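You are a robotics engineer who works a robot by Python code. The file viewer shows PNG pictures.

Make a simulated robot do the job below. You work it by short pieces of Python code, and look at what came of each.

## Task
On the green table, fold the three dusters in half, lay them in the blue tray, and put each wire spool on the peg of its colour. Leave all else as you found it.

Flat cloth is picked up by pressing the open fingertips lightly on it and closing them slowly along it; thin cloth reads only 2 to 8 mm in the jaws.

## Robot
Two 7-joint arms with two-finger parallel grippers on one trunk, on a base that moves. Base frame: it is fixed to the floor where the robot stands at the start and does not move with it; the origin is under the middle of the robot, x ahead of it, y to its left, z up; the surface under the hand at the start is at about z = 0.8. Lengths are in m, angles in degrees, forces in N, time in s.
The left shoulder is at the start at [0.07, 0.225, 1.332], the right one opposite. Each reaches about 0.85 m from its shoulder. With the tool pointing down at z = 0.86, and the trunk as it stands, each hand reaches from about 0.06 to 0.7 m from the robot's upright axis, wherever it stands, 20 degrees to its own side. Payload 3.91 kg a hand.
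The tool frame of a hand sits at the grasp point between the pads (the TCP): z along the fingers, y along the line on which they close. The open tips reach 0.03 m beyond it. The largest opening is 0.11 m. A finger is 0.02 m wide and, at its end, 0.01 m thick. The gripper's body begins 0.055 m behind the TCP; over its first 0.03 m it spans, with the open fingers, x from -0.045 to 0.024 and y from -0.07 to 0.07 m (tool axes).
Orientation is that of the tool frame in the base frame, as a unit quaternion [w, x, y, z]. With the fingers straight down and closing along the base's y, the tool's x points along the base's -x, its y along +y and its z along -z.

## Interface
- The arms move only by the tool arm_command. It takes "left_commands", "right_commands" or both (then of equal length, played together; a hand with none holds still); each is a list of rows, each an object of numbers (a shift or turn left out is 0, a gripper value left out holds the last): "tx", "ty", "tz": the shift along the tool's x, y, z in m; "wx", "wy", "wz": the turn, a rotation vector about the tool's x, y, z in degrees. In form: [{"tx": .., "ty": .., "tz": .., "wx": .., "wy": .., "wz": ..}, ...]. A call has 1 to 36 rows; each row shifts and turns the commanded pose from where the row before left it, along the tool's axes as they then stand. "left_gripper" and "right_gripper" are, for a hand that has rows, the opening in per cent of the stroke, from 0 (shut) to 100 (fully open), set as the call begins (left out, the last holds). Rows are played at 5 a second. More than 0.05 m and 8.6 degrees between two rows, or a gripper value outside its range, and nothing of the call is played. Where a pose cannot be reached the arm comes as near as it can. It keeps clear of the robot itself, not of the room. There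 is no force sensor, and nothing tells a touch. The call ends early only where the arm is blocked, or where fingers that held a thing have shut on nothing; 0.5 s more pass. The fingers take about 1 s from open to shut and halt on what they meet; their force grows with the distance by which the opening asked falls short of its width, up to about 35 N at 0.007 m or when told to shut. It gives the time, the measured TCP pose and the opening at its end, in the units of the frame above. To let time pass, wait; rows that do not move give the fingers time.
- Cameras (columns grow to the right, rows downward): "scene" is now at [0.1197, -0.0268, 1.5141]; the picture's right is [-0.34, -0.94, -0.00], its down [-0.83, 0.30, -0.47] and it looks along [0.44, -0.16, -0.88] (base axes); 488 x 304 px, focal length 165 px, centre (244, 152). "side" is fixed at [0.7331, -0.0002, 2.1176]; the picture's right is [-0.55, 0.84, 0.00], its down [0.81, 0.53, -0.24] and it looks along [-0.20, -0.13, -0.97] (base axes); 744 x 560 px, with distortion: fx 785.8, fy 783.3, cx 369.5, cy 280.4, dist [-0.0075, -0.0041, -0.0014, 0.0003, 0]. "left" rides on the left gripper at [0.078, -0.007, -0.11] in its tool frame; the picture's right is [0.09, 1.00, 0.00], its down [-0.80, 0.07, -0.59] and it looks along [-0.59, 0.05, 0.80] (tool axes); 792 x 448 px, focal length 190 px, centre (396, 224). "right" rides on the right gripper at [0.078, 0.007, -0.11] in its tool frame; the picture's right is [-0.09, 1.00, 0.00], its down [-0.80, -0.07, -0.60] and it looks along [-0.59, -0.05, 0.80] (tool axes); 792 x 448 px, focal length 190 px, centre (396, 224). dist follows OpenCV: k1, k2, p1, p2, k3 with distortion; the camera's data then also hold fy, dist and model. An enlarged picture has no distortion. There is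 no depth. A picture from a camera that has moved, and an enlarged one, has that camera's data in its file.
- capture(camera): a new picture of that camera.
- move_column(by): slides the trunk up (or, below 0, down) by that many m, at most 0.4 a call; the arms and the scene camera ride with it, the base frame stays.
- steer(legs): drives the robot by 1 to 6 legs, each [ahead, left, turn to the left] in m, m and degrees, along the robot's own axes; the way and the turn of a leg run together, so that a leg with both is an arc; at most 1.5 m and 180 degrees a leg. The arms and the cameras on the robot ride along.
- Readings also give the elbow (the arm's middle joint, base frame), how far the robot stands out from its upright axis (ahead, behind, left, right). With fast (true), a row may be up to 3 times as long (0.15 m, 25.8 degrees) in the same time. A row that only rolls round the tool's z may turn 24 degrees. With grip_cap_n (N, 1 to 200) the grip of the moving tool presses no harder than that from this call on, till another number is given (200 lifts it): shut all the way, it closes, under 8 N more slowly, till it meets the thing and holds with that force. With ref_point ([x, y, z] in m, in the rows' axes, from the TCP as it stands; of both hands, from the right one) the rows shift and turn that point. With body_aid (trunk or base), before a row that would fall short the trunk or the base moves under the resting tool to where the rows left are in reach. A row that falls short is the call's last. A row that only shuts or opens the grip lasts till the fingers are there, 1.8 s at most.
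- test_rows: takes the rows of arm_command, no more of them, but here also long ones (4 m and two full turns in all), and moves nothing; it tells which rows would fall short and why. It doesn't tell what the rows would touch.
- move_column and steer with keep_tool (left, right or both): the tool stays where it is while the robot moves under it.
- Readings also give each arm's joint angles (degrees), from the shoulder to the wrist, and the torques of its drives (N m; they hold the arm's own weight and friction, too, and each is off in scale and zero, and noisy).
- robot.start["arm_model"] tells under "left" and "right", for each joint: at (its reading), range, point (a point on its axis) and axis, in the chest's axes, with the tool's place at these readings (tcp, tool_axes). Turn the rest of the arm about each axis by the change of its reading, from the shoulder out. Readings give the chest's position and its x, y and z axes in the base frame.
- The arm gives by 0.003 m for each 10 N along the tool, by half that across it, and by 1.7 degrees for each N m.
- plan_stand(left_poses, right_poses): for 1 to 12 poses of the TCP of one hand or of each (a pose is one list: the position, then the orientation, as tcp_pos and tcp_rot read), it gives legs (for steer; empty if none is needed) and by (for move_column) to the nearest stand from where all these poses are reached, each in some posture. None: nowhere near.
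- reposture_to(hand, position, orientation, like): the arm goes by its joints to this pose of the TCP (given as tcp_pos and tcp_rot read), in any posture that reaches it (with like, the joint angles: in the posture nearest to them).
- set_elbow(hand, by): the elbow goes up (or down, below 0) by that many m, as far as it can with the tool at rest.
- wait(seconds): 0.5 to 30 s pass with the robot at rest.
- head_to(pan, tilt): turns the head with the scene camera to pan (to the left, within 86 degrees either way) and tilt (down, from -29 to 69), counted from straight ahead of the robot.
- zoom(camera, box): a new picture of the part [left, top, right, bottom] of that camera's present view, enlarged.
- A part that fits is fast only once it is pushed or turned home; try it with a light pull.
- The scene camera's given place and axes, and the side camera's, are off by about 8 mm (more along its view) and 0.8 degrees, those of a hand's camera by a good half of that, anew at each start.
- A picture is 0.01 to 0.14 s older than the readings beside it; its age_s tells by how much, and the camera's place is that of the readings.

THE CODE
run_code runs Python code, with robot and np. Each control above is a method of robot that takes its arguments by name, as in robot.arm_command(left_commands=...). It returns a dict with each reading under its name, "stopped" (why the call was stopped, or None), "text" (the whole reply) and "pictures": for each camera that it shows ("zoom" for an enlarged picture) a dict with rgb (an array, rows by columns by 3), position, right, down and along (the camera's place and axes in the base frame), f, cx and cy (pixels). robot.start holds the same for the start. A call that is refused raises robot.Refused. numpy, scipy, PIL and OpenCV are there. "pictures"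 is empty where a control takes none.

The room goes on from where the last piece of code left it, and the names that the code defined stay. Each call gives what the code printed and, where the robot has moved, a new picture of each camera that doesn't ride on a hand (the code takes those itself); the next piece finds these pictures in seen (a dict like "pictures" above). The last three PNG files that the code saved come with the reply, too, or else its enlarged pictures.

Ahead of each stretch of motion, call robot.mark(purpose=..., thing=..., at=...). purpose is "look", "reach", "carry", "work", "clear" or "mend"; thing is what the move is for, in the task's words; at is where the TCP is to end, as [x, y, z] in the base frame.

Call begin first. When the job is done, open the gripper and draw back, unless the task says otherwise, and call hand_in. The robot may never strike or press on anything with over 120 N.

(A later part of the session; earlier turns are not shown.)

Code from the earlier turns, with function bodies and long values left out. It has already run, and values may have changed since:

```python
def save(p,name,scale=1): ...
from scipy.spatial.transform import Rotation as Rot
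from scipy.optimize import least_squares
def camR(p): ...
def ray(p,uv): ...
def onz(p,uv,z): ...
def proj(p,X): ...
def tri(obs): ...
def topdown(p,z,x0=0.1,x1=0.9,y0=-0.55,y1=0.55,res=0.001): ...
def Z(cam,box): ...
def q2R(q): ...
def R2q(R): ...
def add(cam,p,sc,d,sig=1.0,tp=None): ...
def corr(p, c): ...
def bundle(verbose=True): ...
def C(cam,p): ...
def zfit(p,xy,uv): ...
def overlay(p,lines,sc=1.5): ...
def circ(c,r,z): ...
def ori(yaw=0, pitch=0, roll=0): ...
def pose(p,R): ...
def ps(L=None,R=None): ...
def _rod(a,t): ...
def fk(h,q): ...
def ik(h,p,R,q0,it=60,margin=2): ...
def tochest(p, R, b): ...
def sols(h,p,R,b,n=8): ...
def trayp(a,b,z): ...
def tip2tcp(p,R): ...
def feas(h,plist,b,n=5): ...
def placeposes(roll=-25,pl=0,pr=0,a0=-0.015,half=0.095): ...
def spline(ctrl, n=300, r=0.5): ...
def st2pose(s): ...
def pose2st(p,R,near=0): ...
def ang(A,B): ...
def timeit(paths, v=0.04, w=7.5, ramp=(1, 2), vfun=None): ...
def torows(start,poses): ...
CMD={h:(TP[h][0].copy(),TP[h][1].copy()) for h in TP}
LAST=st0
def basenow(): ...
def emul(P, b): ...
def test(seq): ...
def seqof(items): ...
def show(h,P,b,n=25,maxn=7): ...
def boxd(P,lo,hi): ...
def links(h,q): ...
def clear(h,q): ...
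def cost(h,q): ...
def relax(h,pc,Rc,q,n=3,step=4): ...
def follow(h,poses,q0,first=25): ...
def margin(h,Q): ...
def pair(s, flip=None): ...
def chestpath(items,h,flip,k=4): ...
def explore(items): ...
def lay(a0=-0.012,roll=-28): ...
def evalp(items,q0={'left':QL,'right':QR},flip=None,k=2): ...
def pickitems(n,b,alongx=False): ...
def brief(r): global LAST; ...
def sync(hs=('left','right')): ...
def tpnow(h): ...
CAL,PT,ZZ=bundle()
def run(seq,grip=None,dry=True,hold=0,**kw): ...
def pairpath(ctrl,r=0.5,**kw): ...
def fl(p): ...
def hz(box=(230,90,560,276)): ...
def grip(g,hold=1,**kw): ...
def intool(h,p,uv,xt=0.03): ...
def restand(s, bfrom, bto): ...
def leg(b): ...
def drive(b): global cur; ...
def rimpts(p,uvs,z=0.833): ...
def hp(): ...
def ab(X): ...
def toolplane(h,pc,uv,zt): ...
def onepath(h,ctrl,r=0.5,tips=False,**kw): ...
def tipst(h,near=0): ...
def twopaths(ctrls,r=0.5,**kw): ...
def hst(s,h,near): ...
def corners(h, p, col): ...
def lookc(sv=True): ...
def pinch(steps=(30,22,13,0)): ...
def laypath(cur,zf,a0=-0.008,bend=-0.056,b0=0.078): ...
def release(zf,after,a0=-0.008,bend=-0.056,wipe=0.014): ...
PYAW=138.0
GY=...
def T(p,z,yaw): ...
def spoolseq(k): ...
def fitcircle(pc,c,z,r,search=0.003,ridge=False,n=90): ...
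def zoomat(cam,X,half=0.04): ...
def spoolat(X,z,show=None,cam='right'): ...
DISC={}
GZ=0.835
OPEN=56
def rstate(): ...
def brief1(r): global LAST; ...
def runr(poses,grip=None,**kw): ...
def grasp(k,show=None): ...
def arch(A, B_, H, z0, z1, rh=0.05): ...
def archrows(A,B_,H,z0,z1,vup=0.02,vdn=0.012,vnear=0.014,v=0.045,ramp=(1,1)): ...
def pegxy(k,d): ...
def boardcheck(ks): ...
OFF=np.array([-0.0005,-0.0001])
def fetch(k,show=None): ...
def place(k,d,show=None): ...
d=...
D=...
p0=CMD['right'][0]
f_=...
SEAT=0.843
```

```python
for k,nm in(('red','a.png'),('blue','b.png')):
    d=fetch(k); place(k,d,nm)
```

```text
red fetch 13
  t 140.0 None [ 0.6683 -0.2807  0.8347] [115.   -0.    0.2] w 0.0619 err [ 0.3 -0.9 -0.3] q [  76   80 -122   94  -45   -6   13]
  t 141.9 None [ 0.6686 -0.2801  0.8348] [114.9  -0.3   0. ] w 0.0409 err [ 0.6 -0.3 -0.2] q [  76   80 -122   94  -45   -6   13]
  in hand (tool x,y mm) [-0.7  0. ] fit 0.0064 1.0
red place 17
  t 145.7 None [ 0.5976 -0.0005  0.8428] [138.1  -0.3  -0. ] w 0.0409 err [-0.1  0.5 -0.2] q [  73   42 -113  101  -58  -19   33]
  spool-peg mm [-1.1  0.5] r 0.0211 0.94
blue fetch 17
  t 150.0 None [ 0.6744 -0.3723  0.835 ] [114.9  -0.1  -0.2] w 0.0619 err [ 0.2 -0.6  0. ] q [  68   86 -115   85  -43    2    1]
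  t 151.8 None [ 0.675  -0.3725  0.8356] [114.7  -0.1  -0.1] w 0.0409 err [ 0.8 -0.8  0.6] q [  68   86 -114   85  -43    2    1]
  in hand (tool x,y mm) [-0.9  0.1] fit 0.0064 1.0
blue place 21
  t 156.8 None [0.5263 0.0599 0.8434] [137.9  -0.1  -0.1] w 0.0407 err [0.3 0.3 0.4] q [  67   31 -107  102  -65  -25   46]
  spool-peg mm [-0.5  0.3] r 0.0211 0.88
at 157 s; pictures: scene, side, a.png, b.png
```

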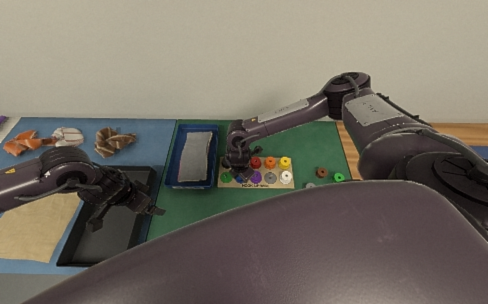

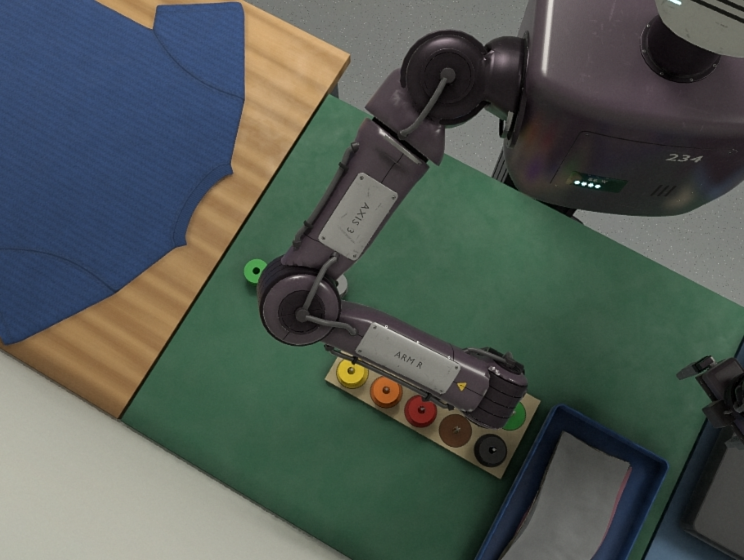

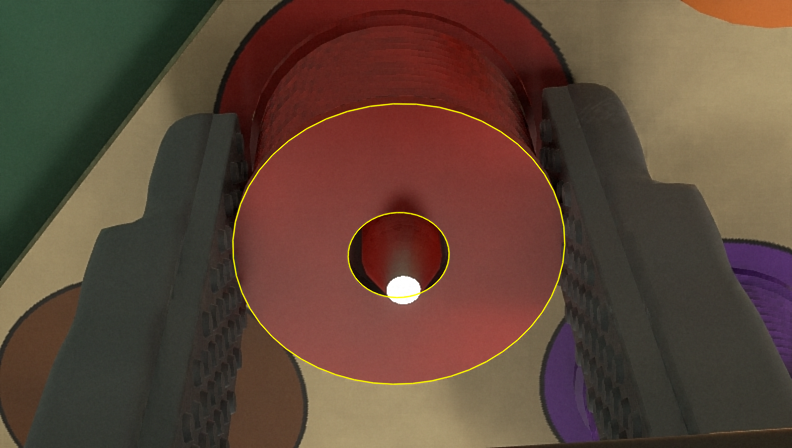

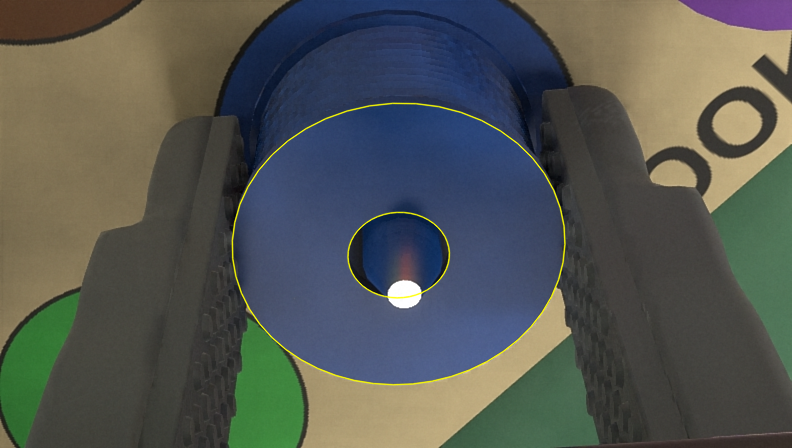

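```python
for k,nm in(('brown','a.png'),('green','b.png')):
    tx=test({'right':[(CMD['right'][0]+[0,0,0.05],CMD['right'][1])]+spoolseq(k)}); print(tx); assert 'every row' in tx
    d=fetch(k); place(k,d,nm)
```

```text
every row is in reach
brown fetch 17
  t 161.6 None [ 0.5727 -0.2946  0.835 ] [115.  -0.  -0.] w 0.0617 err [ 0.7 -0.5  0. ] q [  65   92 -118  109  -39  -15   10]
  t 163.4 None [ 0.5725 -0.2948  0.8354] [115.   -0.    0.2] w 0.0409 err [ 0.5 -0.7  0.4] q [  65   92 -118  110  -39  -15   10]
  in hand (tool x,y mm) [-0.9  0.1] fit 0.0064 1.0
brown place 19
  t 166.1 stopped in row 10 (right hand): the held thing left the tool; the commanded pose is now the measured one [ 0.5874 -0.0395  0.9118] [131.3  -0.3  -0. ] w 0.0204 err [  -6.6 -103.3   68.8] q [  75   55 -104  115  -69  -19   42]
Traceback (most recent call last):
  File "code63", line 3, in <module>
    d=fetch(k); place(k,d,nm)
                ~~~~~^^^^^^^^
  File "code59", line 10, in place
    robot.mark(purpose='carry',thing=k+' wire spool',at=fl(tg[:3])); print(k,'place',len(poses)); r=runr(poses)
                                                                                                    ~~~~^^^^^^^
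  File "code56", line 12, in runr
    if r['stopped']: raise RuntimeError(r['text'])
                     ^^^^^^^^^^^^^^^^^^^^^^^^^^^^^
RuntimeError: t: 166.1
left_tcp_pos: [0.3697, 0.3579, 0.9509]
left_tcp_rot: [0.0, 0.218, 0.976, -0.001]
left_gripper_width: 0.1094
left_joint angles: [96.9, 60.4, -124.2, 126.0, -64.6, -13.3, 101.3]
left_joint torques: [10.81, -0.86, 9.03, -0.54, -0.08, 0.2, 0.14]
left_elbow: [0.175, 0.531, 1.338]
right_tcp_pos: [0.5874, -0.0395, 0.9118]
right_tcp_rot: [0.001, 0.911, -0.412, 0.002]
right_gripper_width: 0.0204
right_joint angles: [75.0, 54.7, -104.1, 115.0, -69.4, -19.1, 41.8]
right_joint torques: [11.16, 1.2, 8.35, 2.05, 0.12, 0.24, 0.0]
right_elbow: [0.589, -0.309, 1.276]
right joints allow a turn about the tool's z of: [130.0, -220.0]
trunk travel left (down, up): [-0.825, 0.115]
robot x, y, heading: [0.1714, 0.0015, 25.1]
stands out: [0.45, 0.26, 0.55, 0.53]
chest position: [0.1702, 0.0009, 1.3295]
chest axes: [[0.9054, 0.4246, -0.0027], [-0.4246, 0.9054, 0.0005], [0.0027, 0.0007, 1.0]]
head pan, tilt: [-20.1, 62.0]
stopped in row 10 (right hand): the held thing left the tool; the commanded pose is now the measured one
at 166 s; pictures: scene, side, 327_zoom.png
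```

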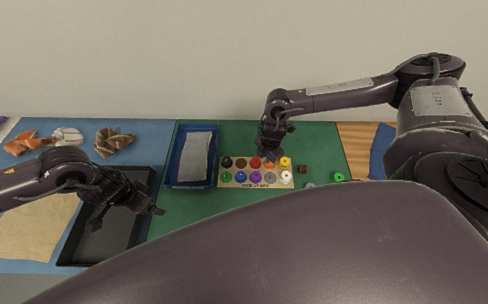

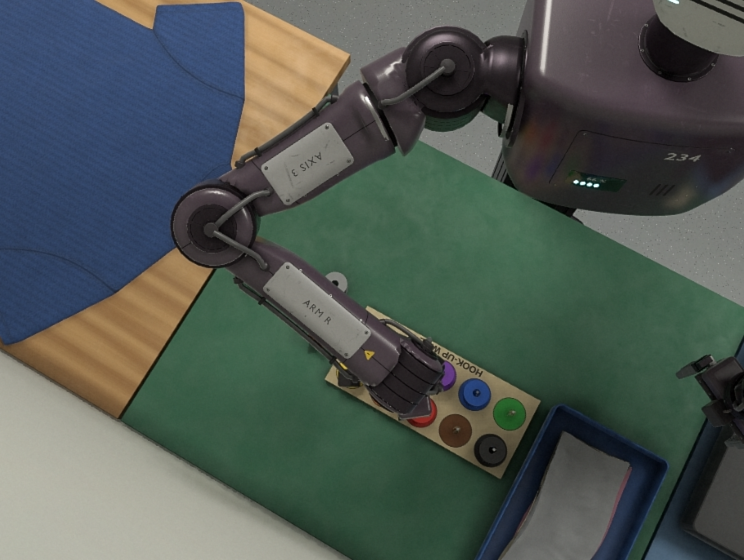

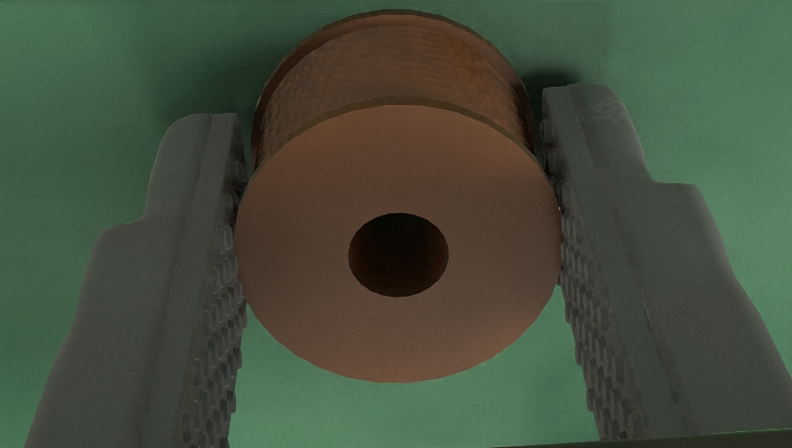

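```python
sync(('right',)); brief(LAST)
s=Z('scene',[255,140,355,200]); save(s,'s.png',2)
b=robot.capture(camera='right')['pictures']['right']; save(b,'r.png',1.5)
s2=Z('side',[250,250,450,430]); save(s2,'s2.png')
```

```text
t 166.1 stopped stopped in row 10 (right hand): the held thing left the tool; the commanded pose is now the measured one base [0.1714, 0.0015, 25.1] chest z 1.3295
  left [0.3697 0.3579 0.9509] [-25.2   0.    0.1] w 0.1094 err mm [ 0.  -1.1  1. ] 0.5 q [  97   60 -124  126  -65  -13  101] tq [10.81, -0.86, 9.03, -0.54, -0.08, 0.2, 0.14]
  right [ 0.5874 -0.0395  0.9118] [131.3  -0.3  -0. ] w 0.0204 err mm [0. 0. 0.] 0.0 q [  75   55 -104  115  -69  -19   42] tq [11.16, 1.2, 8.35, 2.05, 0.12, 0.24, 0.0]
at 167 s; pictures: s.png, r.png, s2.png
```

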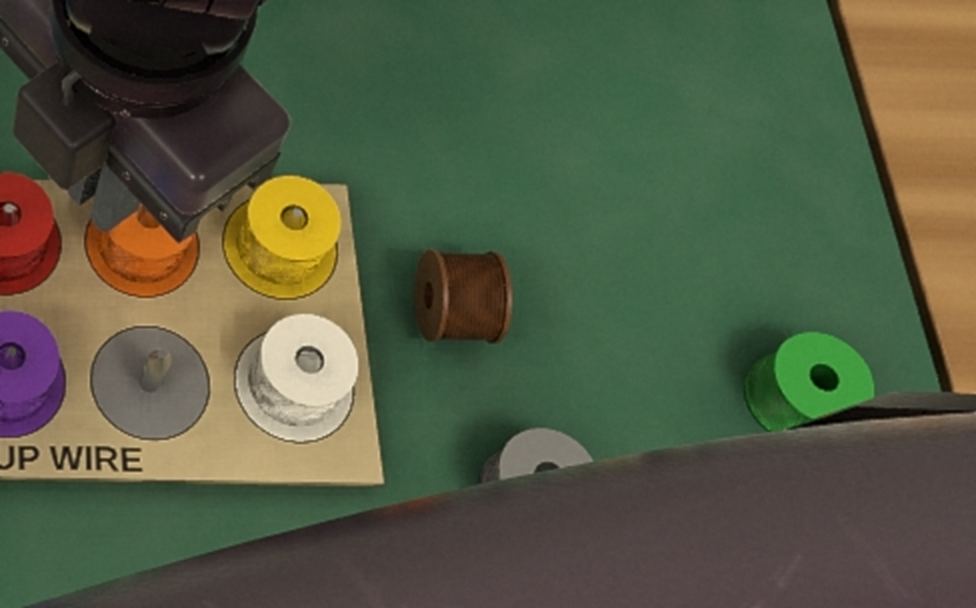

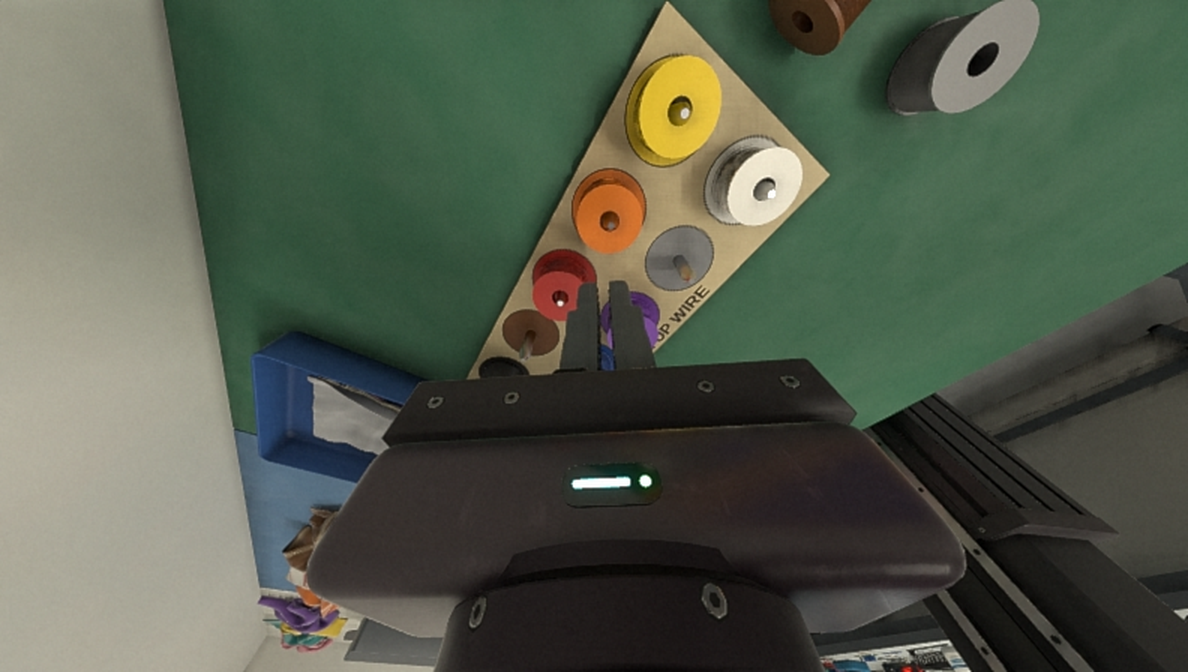

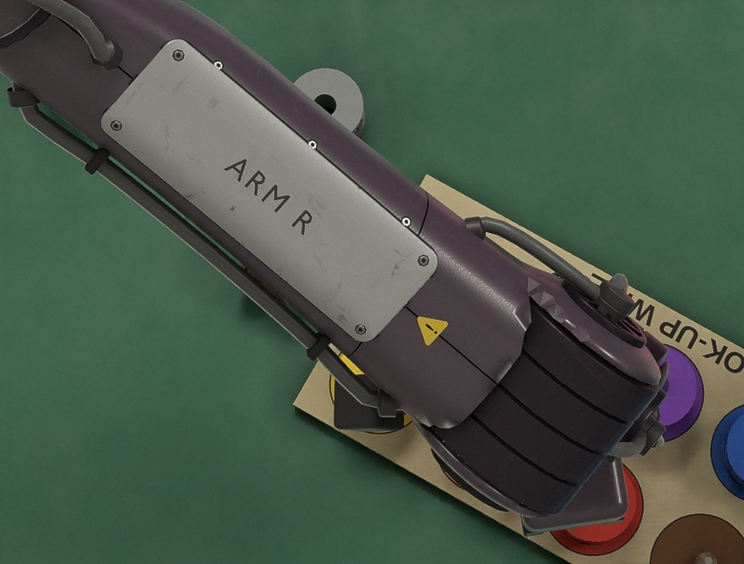

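```python
boardcheck(['grey','brown'])
pc=zoomat('right',PT['s_grey'],0.03); f=fitcircle(pc,PT['s_grey'],ZZ['s'],0.0064); print('grey spool',(f[0]-PT['s_grey'][:2])*1000,f[1:])
sz=Z('scene',[285,156,320,181]); save(sz,'s.png',2); print(sz['f'],sz['cx'],sz['cy'])
rz=Z('right',[480,0,620,79]); save(rz,'r.png')
X,e=tri([(C('scene',s),np.array([429,296])/2),(C('right',b),np.array([803,21])/1.5)]); print(X,e)
print(onz(C('right',b),np.array([803,21])/1.5,0.8205),onz(C('scene',s),np.array([429,296])/2,0.8205),onz(C('scene',s),np.array([824,377])/2,ZZ['s'])-PT['s_green'],onz(C('scene',s),np.array([310,356])/2,0.8438)-PT['p_white'])
```

```text
disc grey [-0.6 -0.4] 1.0
   disc brown [-0.5 -0.5] 0.87
grey spool [-0.3776  0.4102] (np.float64(0.006352819118916669), np.float64(1.0))
2007.0 -467.4 -48.6
[ 0.5801 -0.1949  0.8179] [array([ 0.1, -0. ]), array([-0.1,  0.1])]
[ 0.5808 -0.1938  0.8205] [ 0.579  -0.194   0.8205] [-0.0006 -0.0007  0.    ] [-0.0004  0.0013  0.    ]
at 167 s; pictures: s.png, r.png
```

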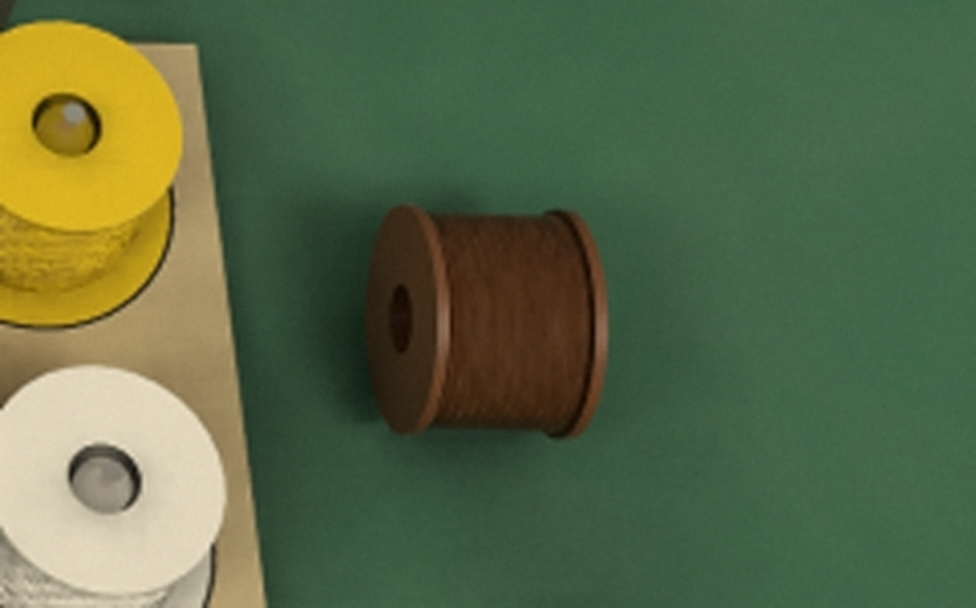

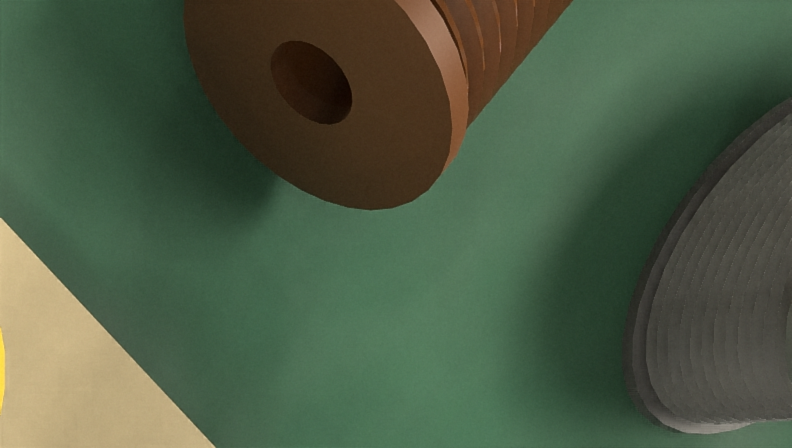

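```python
def grasp(k,show=None):
    r=runr([CMD['right']],grip=0,grip_cap_n=25)
    assert 0.036<r['right_gripper_width']<0.045
    p,R=tpnow('right'); o,i=spoolat(p,ZZ['s'],show); d=R.T@(np.r_[i[0],p[2]]-p)
    print('  in hand (tool x,y mm)',(d[:2]*1000).round(1),'fit',round(i[1],4),round(i[2],2)); assert i[2]>0.7 and np.abs(d).max()<0.005
    return d
def place(k,d,show=None):
    xy=pegxy(k,d); tg=[xy[0],xy[1],SEAT,PYAW,0,0]
    poses=archrows(rstate(),tg,0.91,0.868,0.893,vup=0.015,vdn=0.012,vnear=0.012,v=0.034,ramp=(2,1))
    robot.mark(purpose='carry',thing=k+' wire spool',at=fl(tg[:3])); print(k,'place',len(poses)); r=runr(poses)
    p,R=tpnow('right'); assert p[2]<SEAT+0.003
    o,i=spoolat(p,0.835,show); print('  spool-peg mm',((o[0]-DISC[k])*1000).round(1),'r',round(o[1],4),round(o[2],2))
    assert np.abs(o[0]-DISC[k]).max()<0.004 and abs(o[1]-0.021)<0.001
k='green'; sp=PT['s_'+k][:2]+[-0.0005,-0.0002]; tg=[sp[0],sp[1],GZ,GY[k],0,0]; A=rstate()
poses=archrows(A,tg,A[2],A[2]-1e-6,0.868,vup=0.03,vdn=0.016,vnear=0.018)
tx=test({'right':poses+spoolseq(k)[2:]}); print(tx); assert 'every row' in tx
robot.mark(purpose='reach',thing='green wire spool',at=fl(tg[:3])); runr(poses,grip=OPEN)
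d=grasp(k,'a.png')
gz=Z('right',(250,0,792,306)); save(gz,'b.png',1.3)
place(k,d,'c.png')
```

```text
every row is in reach
  t 169.9 None [ 0.5511 -0.3621  0.8347] [114.7  -0.1  -0.1] w 0.0619 err [-0.1 -0.2 -0.3] q [  65  100 -122  107  -34  -10    0]
  t 171.2 None [ 0.5521 -0.3622  0.835 ] [115.1   0.1  -0.1] w 0.0405 err [ 0.9 -0.3  0. ] q [  65  100 -122  107  -34  -10    0]
  in hand (tool x,y mm) [-0.8  0.1] fit 0.0064 1.0
green place 26
  t 177.4 None [0.5219 0.1257 0.8428] [138.1  -0.   -0. ] w 0.0405 err [-0.1  1.  -0.2] q [  70   18 -109   92  -65  -20   50]
  spool-peg mm [-0.7  1. ] r 0.0212 0.74
at 177 s; pictures: scene, side, a.png, b.png, c.png
```

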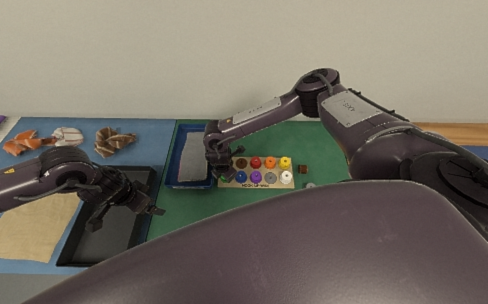

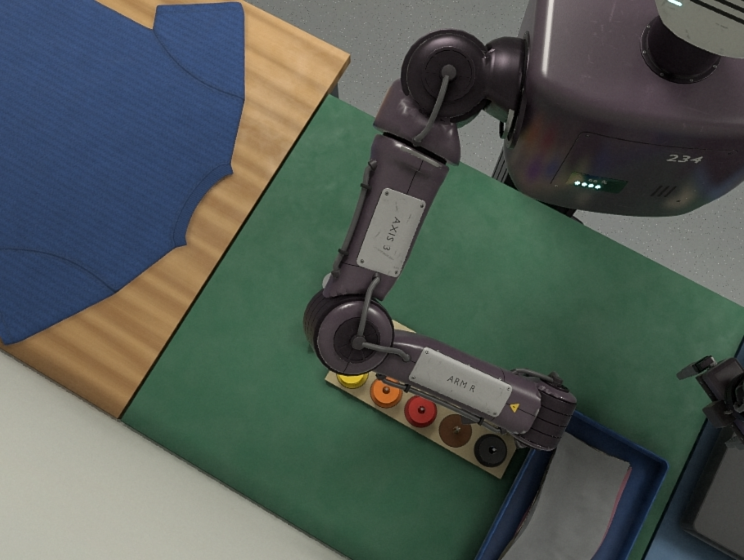

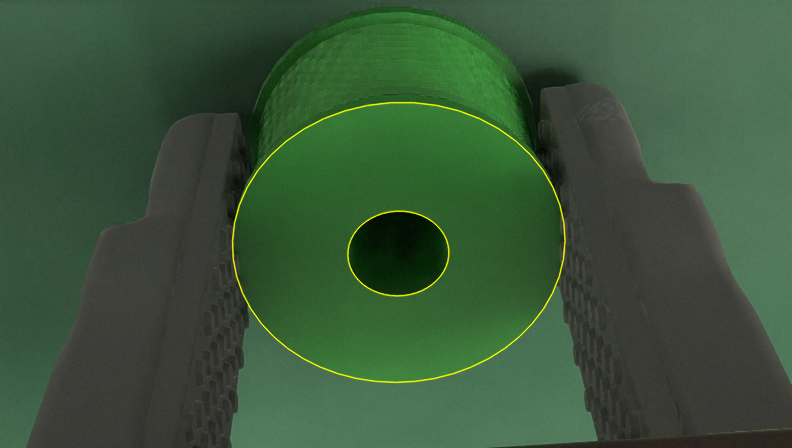

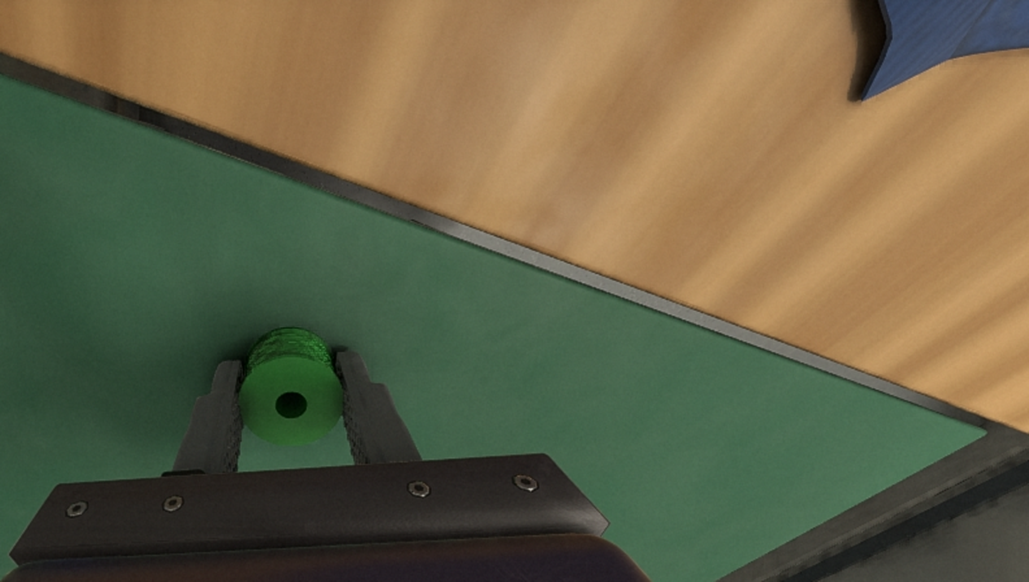

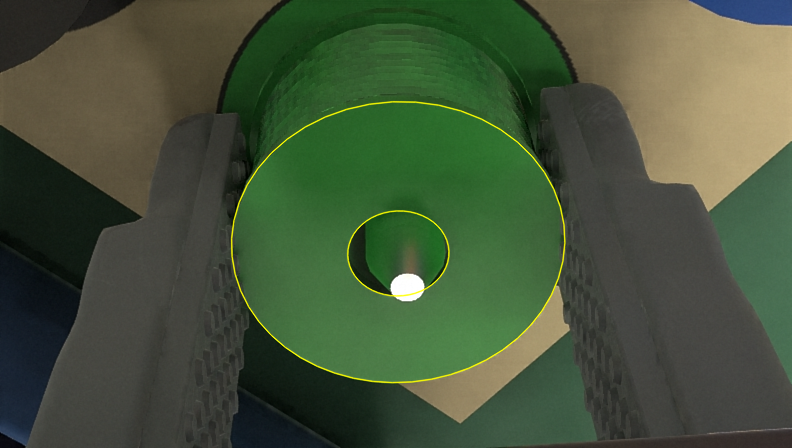

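```python
GY['grey']=138; k='grey'
tx=test({'right':[(CMD['right'][0]+[0,0,0.05],CMD['right'][1])]+spoolseq(k)}); print(tx); assert 'every row' in tx
d=fetch(k)
bz=robot.capture(camera='right')['pictures']['right']; bzz=zoomat('right',np.array([0.5805,-0.208,0.8205]),0.04); save(bzz,'a.png',1.3)
place(k,d,'c.png')
sz=Z('scene',[285,156,320,181]); save(sz,'s.png',2)
```

```text
every row is in reach
grey fetch 17
  t 182.2 None [ 0.4985 -0.2368  0.8352] [138.1  -0.   -0. ] w 0.0615 err [1.2 0.2 0.2] q [  65   89 -125  122  -34  -28   -5]
  t 183.6 None [ 0.4984 -0.2366  0.8351] [137.9   0.   -0.3] w 0.0409 err [1.1 0.4 0.1] q [  65   89 -125  122  -35  -28   -4]
  in hand (tool x,y mm) [-1.3  0.4] fit 0.0064 1.0
grey place 17
  t 187.4 None [ 0.5352 -0.0695  0.843 ] [138.1  -0.3  -0. ] w 0.0409 err [0.6 0.6 0. ] q [  66   56 -112  115  -56  -29   30]
  spool-peg mm [-0.1  0.8] r 0.0212 0.86
at 187 s; pictures: scene, side, a.png, c.png, s.png
```

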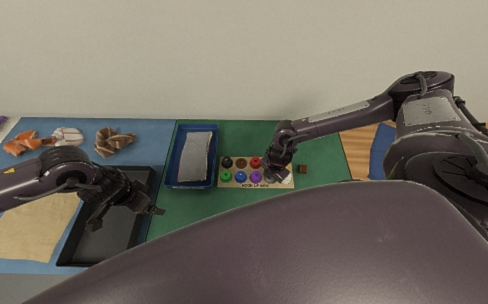

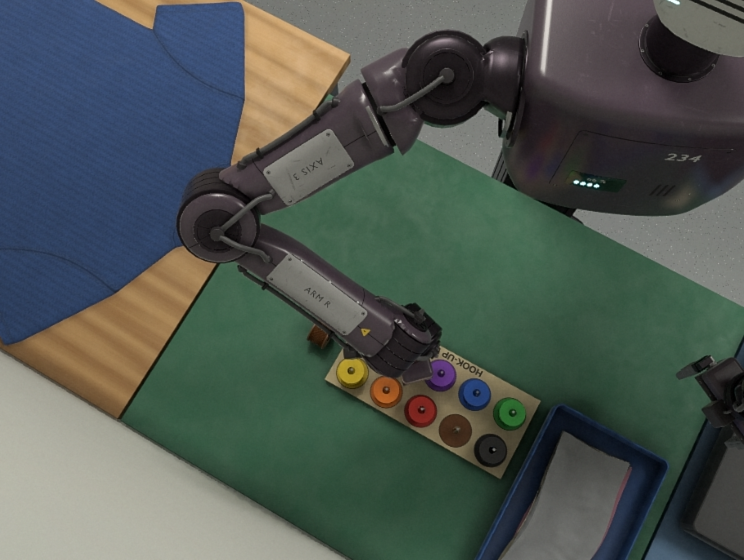

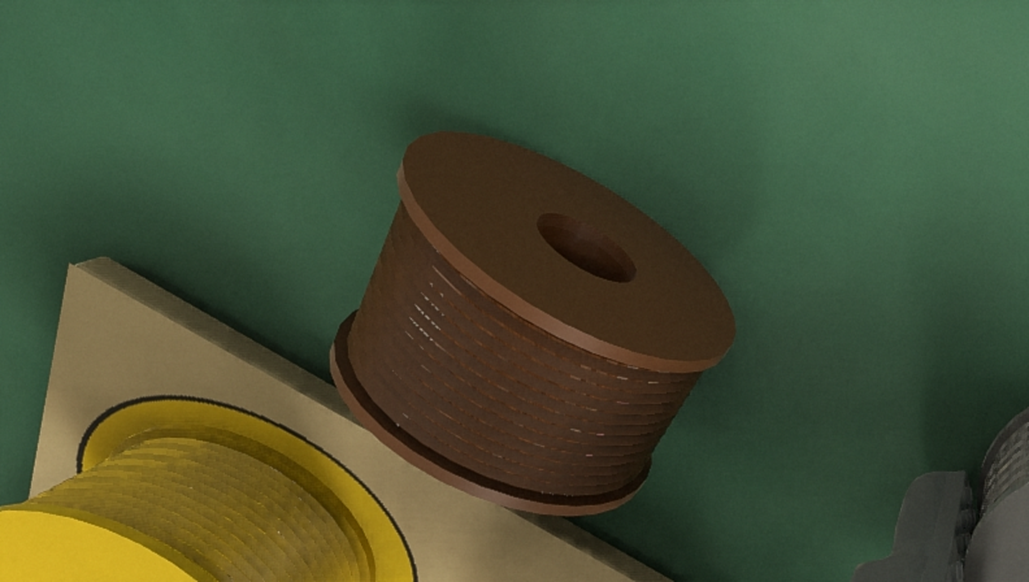

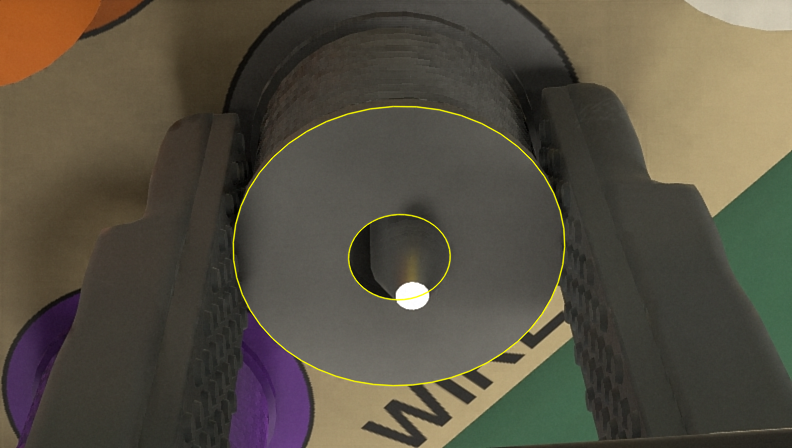

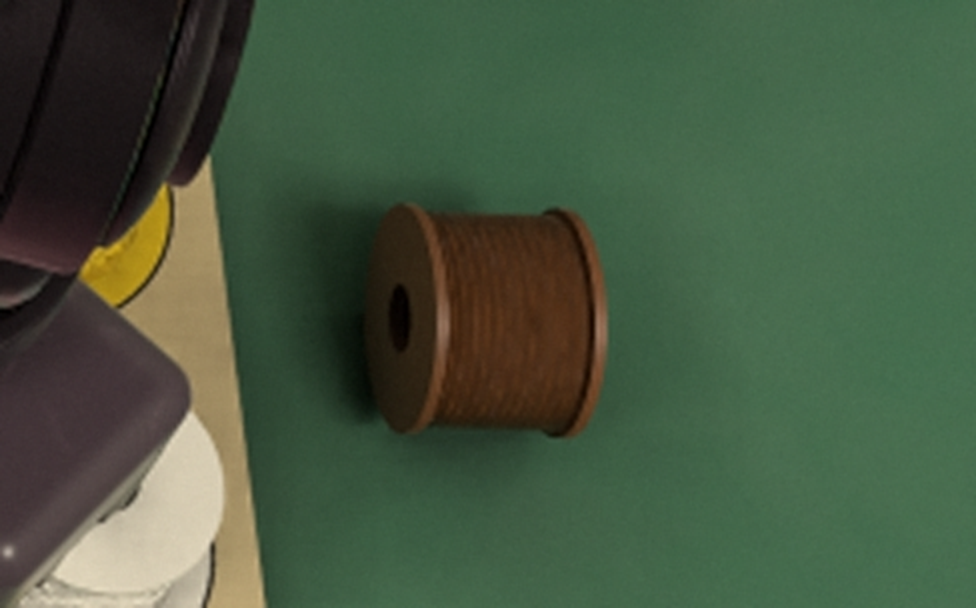

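```python
ZC=0.8203
e1=onz(bzz,np.array([587,247])/1.3,ZC); e2=onz(C('right',rz),(312,82),ZC); print(e1,e2,np.linalg.norm(e1-e2),np.degrees(np.arctan2(*(e2-e1)[[1,0]])))
def ring(c,ax,r):
    ax=ax/np.linalg.norm(ax); a=np.cross(ax,[0.3,0.2,1.]); a/=np.linalg.norm(a); b_=np.cross(ax,a); t=np.linspace(0,2*np.pi,60)[:,None]; return c+r*(np.cos(t)*a+np.sin(t)*b_)
from scipy.spatial import cKDTree
edge1=np.array([(440,133),(480,139),(560,168),(640,215),(700,267),(733,315),(722,355),(690,361),(620,347),(540,313),(470,265),(420,208),(403,165)])/1.3
edge2=np.array([(185,30),(200,75),(240,138),(300,190),(370,209),(420,192),(448,150),(449,90),(425,35)])
def resid(x_):
    ax=np.array([np.cos(x_[3]),np.sin(x_[3]),0]); o=[]
    for pc,ed,sg in((bzz,edge1,-1),(C('right',rz),edge2,1)):
        Rg=ring(x_[:3]+sg*0.014*ax,ax,0.021); t=np.linspace(0,59,1500); Rg=np.stack([np.interp(t,np.arange(60),Rg[:,i]) for i in range(3)],1)
        o+=list(cKDTree(proj(pc,Rg)).query(ed)[0]/2)
    o+=list((proj(bzz,x_[:3]-0.014*ax)-np.array([587,247])/1.3)/2)+list((proj(C('right',rz),x_[:3]+0.014*ax)-[312,82])/2)+[(x_[2]-ZC)/0.0005]
    return o
f_=least_squares(resid,np.r_[(e1+e2)/2,np.pi/2],x_scale=[1e-3,1e-3,1e-3,0.03],diff_step=1e-4); SC=f_.x[:3]; SY=np.degrees(f_.x[3]); print(SC,SY,np.abs(f_.fun).max())
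ax=np.array([np.cos(f_.x[3]),np.sin(f_.x[3]),0])
save(overlay(bzz,[ring(SC+sg*0.014*ax,ax,0.021) for sg in(-1,1)],1.3),'a.png')
DT=0.015
def held(c,yaw,pitch): R=ori(yaw,pitch); return (np.array(c)-DT*R[:,2],R)
pg=np.r_[(DISC['brown']+PT['p_brown'][:2])/2+OFF,0]
up=(CMD['right'][0]+[0,0,0.05],CMD['right'][1])
for nm,y1,p1_,y2s in(('cam down 45',SY,45,(0,-45,45)),('cam up 60',SY+180,-60,(228,183,138)),('cam up 55',SY+180,-55,(228,183,138))):
    p2_=p1_-90 if p1_>0 else p1_+90
    for y2 in y2s:
        sq=[up,held(SC+[0,-0.01,0.08],(138+y1)/2,p1_/2),held(SC+[0,-0.01,0.05],y1,p1_),held(SC,y1,p1_),held(SC+[0,0,0.07],y1,p1_),held((SC+pg)/2*[1,1,0]+[0.03,0,0.90],(y1+y2)/2,(p1_+p2_)/2),held(pg+[0,0,0.89],y2,p2_),held(pg+[0,0,0.828],y2,p2_)]
        print(nm,y2,test({'right':sq}))
```

```text
[ 0.5811 -0.2253  0.8203] [ 0.5806 -0.1936  0.8203] 0.0316692270081894 90.8947077830954
[ 0.5807 -0.2091  0.8172] 92.71937150476252 6.166409073444568
cam down 45 0 every row is in reach
cam down 45 -45 right hand would fall short: row 7 (row 7: joint 5, 7 at its end (1 is at the shoulder); short by 0.018 m and 11.0 degrees; another posture of the arm reaches the last pose; with body_aid the robot looks for a place from which the rows are in reach)
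cam down 45 45 right hand would fall short: row 7, 8 (row 7: joint 3, 5 at its end (1 is at the shoulder); short by 0.011 m and 4.0 degrees; another posture of the arm reaches the last pose; with body_aid the robot looks for a place from which the rows are in reach)
cam up 60 228 every row is in reach
cam up 60 183 every row is in reach
cam up 60 138 every row is in reach
cam up 55 228 every row is in reach
cam up 55 183 every row is in reach
cam up 55 138 every row is in reach
at 187 s; pictures: scene, side, a.png
```

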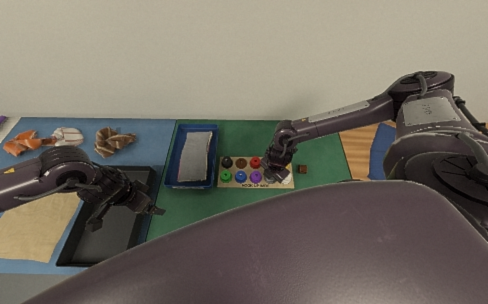

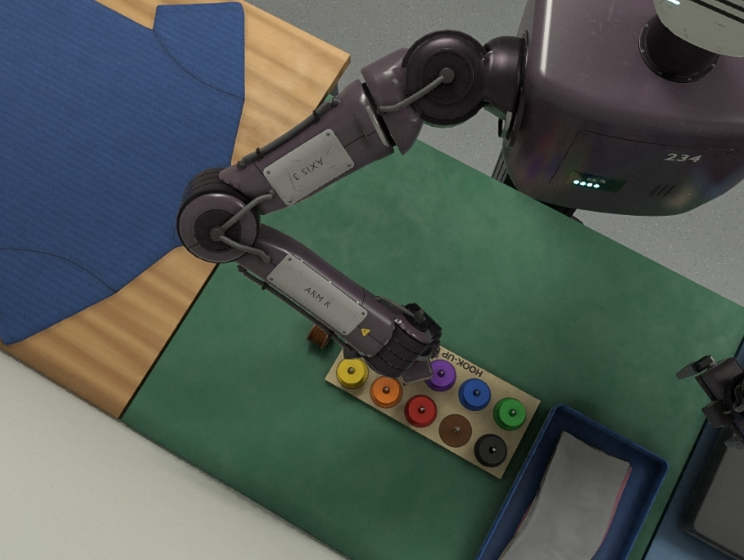

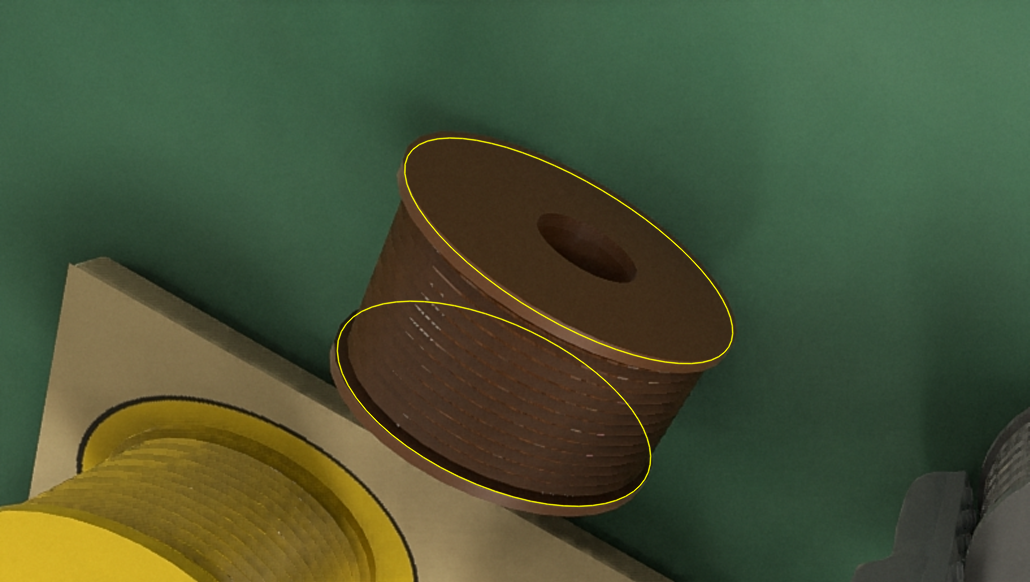

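```python
def resid(x_):
    ax=np.array([np.cos(x_[3]),np.sin(x_[3]),0]); o=[]; hl=x_[4]
    for pc,ed,sg in((bzz,edge1,-1),(C('right',rz),edge2,1)):
        Rg=ring(x_[:3]+sg*hl*ax,ax,0.021); t=np.linspace(0,59,3000); Rg=np.stack([np.interp(t,np.arange(60),Rg[:,i]) for i in range(3)],1)
        o+=list(cKDTree(proj(pc,Rg)).query(ed)[0]/2)
    o+=list((proj(bzz,x_[:3]-hl*ax)-np.array([587,247])/1.3)/2)+list((proj(C('right',rz),x_[:3]+hl*ax)-[312,82])/2)+[(x_[2]-0.819)/0.0005]
    return o
f_=least_squares(resid,np.r_[0.5807,-0.2095,0.819,np.pi/2,0.015],x_scale=[1e-3,1e-3,1e-3,0.03,1e-3],diff_step=3e-4); SC=f_.x[:3]; SY=np.degrees(f_.x[3]); HL=f_.x[4]; print(SC,SY,HL,np.abs(f_.fun).max())
ax=np.array([np.cos(f_.x[3]),np.sin(f_.x[3]),0])
save(overlay(bzz,[ring(SC+sg*HL*ax,ax,0.021) for sg in(-1,1)],1.3),'a.png')
save(overlay(C('scene',sz),[ring(SC+sg*HL*ax,ax,0.021) for sg in(-1,1)],2),'b.png')
B=basenow()
for a_ in(55,60):
    sq=[up,held(SC+[0,-0.01,0.08],(138+SY+180)/2,-a_/2),held(SC+[0,-0.01,0.05],SY+180,-a_),held(SC,SY+180,-a_),held(SC+[0,0,0.07],SY+180,-a_),held((SC+pg)/2*[1,1,0]+[0.03,0,0.90],250,45-a_),held(pg+[0,0,0.89],228,90-a_),held(pg+[0,0,0.828],228,90-a_)]
    dense=[]
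    for (pa,Ra),(pb,Rb) in zip(sq[:-1],sq[1:]):
        rv=Rot.from_matrix(Ra.T@Rb).as_rotvec()
        dense+=[tochest(pa+(pb-pa)*t,Ra@Rot.from_rotvec(rv*t).as_matrix(),B) for t in np.linspace(0,1,6,endpoint=False)]
    Q,fail=follow('right',dense,LAST['right_joint angles'],3); print(a_,fail)
    for i in range(0,len(Q),6):
        Pp=fk('right',Q[i])[2]; Rz=Rot.from_euler('z',B[2],degrees=True).as_matrix(); W=Pp@Rz.T+[B[0],B[1],B[3]]
        print('  ',np.round(Q[i]).astype(int),'elbow',W[3].round(2),'j5',W[4].round(2),'j6',W[5].round(2))
```

```text
[ 0.5808 -0.2092  0.8183] 92.37253870531728 0.014713973049439326 1.3189911779134533
55 31
   [  78   58 -117  123  -61  -24   36] elbow [ 0.58 -0.32  1.29] j5 [ 0.57 -0.07  1.15] j6 [ 0.53 -0.07  1.08]
   [  7 105 -76 131   7 -27 -90] elbow [ 0.45 -0.44  1.39] j5 [ 0.48 -0.3   1.14] j6 [ 0.5  -0.26  1.08]
   [ -19   91  -50   93    9   47 -143] elbow [ 0.46 -0.44  1.32] j5 [ 0.56 -0.41  1.05] j6 [ 0.59 -0.39  0.99]
   [  19   82  -89   85    9   46 -145] elbow [ 0.47 -0.43  1.27] j5 [ 0.56 -0.4   1.  ] j6 [ 0.59 -0.38  0.94]
   [ -12   95  -58   98   11   45 -141] elbow [ 0.46 -0.44  1.34] j5 [ 0.56 -0.4   1.07] j6 [ 0.59 -0.38  1.01]
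   [-62 136  14 120 -22  -7 -77] elbow [ 0.6  -0.27  1.42] j5 [ 0.61 -0.12  1.18] j6 [ 0.61 -0.11  1.1 ]
60 32
   [  78   58 -117  123  -61  -24   36] elbow [ 0.58 -0.32  1.29] j5 [ 0.57 -0.07  1.15] j6 [ 0.53 -0.07  1.08]
   [  5 104 -77 131  14 -27 -93] elbow [ 0.45 -0.44  1.39] j5 [ 0.47 -0.31  1.13] j6 [ 0.49 -0.26  1.08]
   [ -17   88  -53   89   12   53 -142] elbow [ 0.46 -0.44  1.3 ] j5 [ 0.55 -0.41  1.03] j6 [ 0.59 -0.4   0.97]
   [  28   78 -105   79   24   52 -136] elbow [ 0.48 -0.42  1.26] j5 [ 0.55 -0.41  0.98] j6 [ 0.59 -0.39  0.92]
   [   3   92  -73   94   14   51 -140] elbow [ 0.46 -0.44  1.32] j5 [ 0.55 -0.41  1.05] j6 [ 0.59 -0.39  0.99]
   [-61 133  10 121 -15  -9 -82] elbow [ 0.59 -0.29  1.42] j5 [ 0.6  -0.14  1.17] j6 [ 0.6  -0.12  1.1 ]
at 187 s; pictures: a.png, b.png
```

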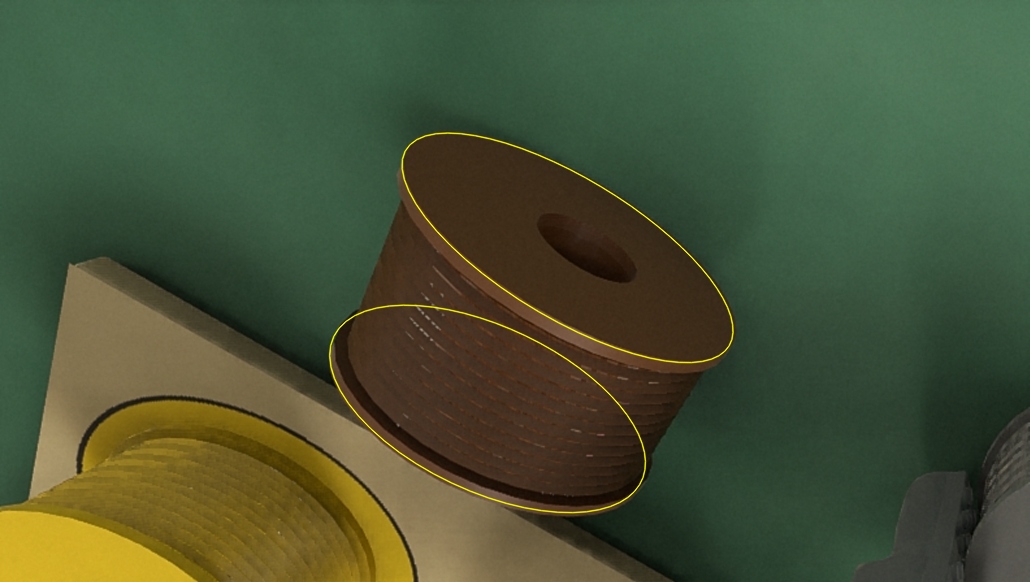

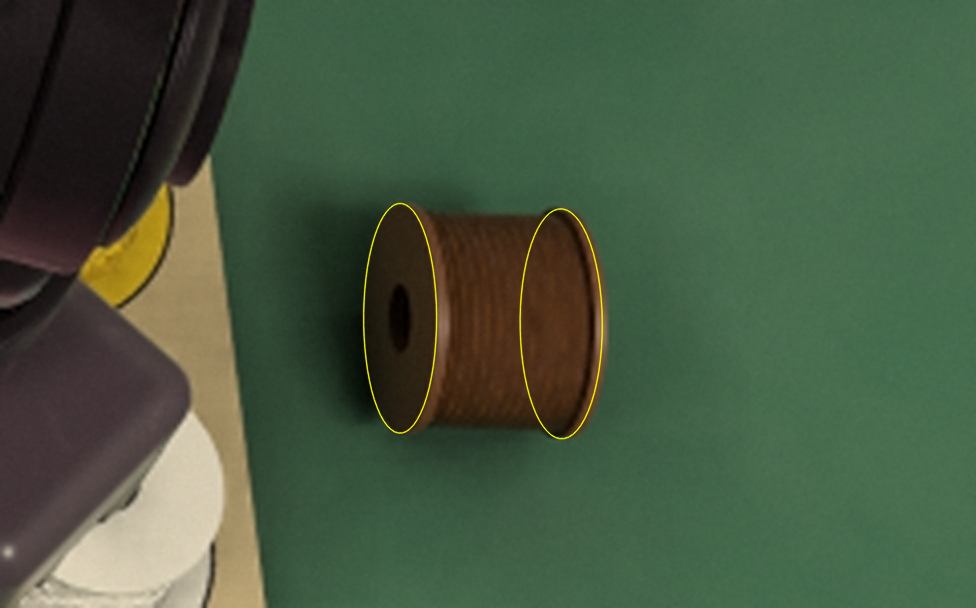

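```python
SC=np.array([0.5808,-0.2092,0.8188]); Y1=272.0; P1=-55; Y2=235.0; P2=35
def hs(c,yaw,pitch): return np.r_[held(c,yaw,pitch)[0],yaw,pitch,0]
A=rstate(); g1=hs(SC,Y1,P1)
ctrl=[A,A+[0,0,0.062,0,0,0],g1+[0,-0.003,0.075,0,0,0],g1]
def vf(h,p,s): return 0.012 if s>0.8 else 0.025
poses=[CMD['right']]+onepath('right',ctrl,r=[0.3,0.3],w=8,ramp=(1,2),vfun=vf)['right']
print(len(poses),[np.round(np.r_[p,pose2st(p,R,200)[3:5]],3).tolist() for p,R in poses[::2]])
rest=[held(SC+[0,0,0.08],Y1,P1),held((SC+pg)/2*[1,1,0]+[0.0,0,0.90],(Y1+Y2)/2,(P1+P2)/2),held(pg+[0,0,0.89],Y2,P2),held(pg+[0,0,0.826],Y2,P2),held(pg+[0,0,0.90],Y2,P2)]
tx=test({'right':poses+rest}); print(tx)
```

```text
27 [[0.535, -0.07, 0.843, 138.0, -0.0], [0.535, -0.07, 0.88, 138.0, -0.0], [0.539, -0.084, 0.901, 150.246, -5.026], [0.544, -0.101, 0.904, 164.976, -11.072], [0.549, -0.118, 0.904, 179.705, -17.118], [0.554, -0.135, 0.904, 194.435, -23.164], [0.559, -0.152, 0.904, 209.164, -29.209], [0.564, -0.169, 0.903, 223.894, -35.255], [0.57, -0.186, 0.903, 238.624, -41.301], [0.575, -0.203, 0.9, 253.353, -47.346], [0.58, -0.22, 0.892, 268.083, -53.392], [0.581, -0.223, 0.863, 272.0, -55.0], [0.581, -0.222, 0.839, 272.0, -55.0], [0.581, -0.221, 0.827, 272.0, -55.0]]
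every row is in reach
at 187 s; pictures: scene, side
```

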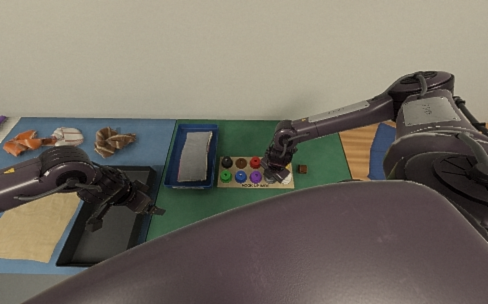

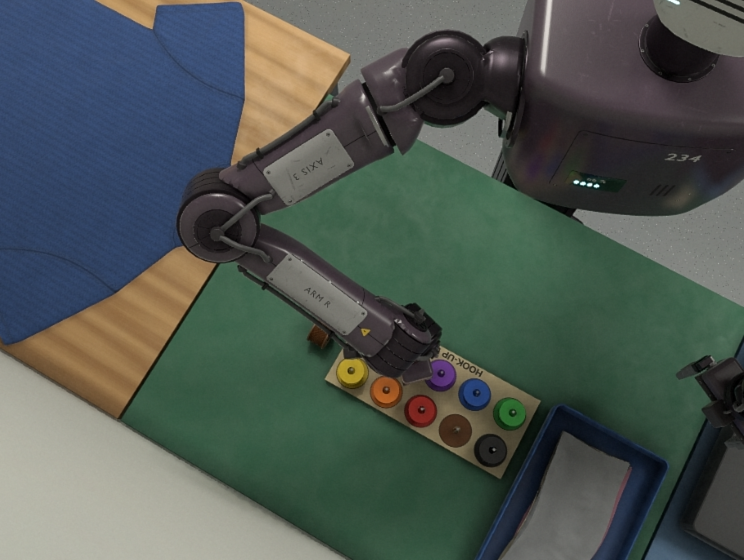

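```python
robot.mark(purpose='mend',thing='brown wire spool',at=fl(g1[:3]))
r=runr(poses,grip=OPEN)
pz=C('right',Z('right',(320,150,490,260)))
ax=np.array([np.cos(np.radians(92)),np.sin(np.radians(92)),0])
save(overlay(pz,[ring(SC+sg*0.015*ax,ax,0.021) for sg in(-1,1)],1.3),'a.png')
p,R=tpnow('right'); print('spool centre in tool',R.T@(SC-p))
save(Z('scene',[280,140,380,202]),'s.png',2)
```

```text
t 193.5 None [ 0.5828 -0.222   0.827 ] [272.  -54.9   0.1] w 0.0619 err [ 1.6 -0.5 -0.4] q [  43   81 -119   85   18   45 -138]
spool centre in tool [ 0.0007 -0.0016  0.0152]
at 194 s; pictures: scene, side, a.png, s.png
```

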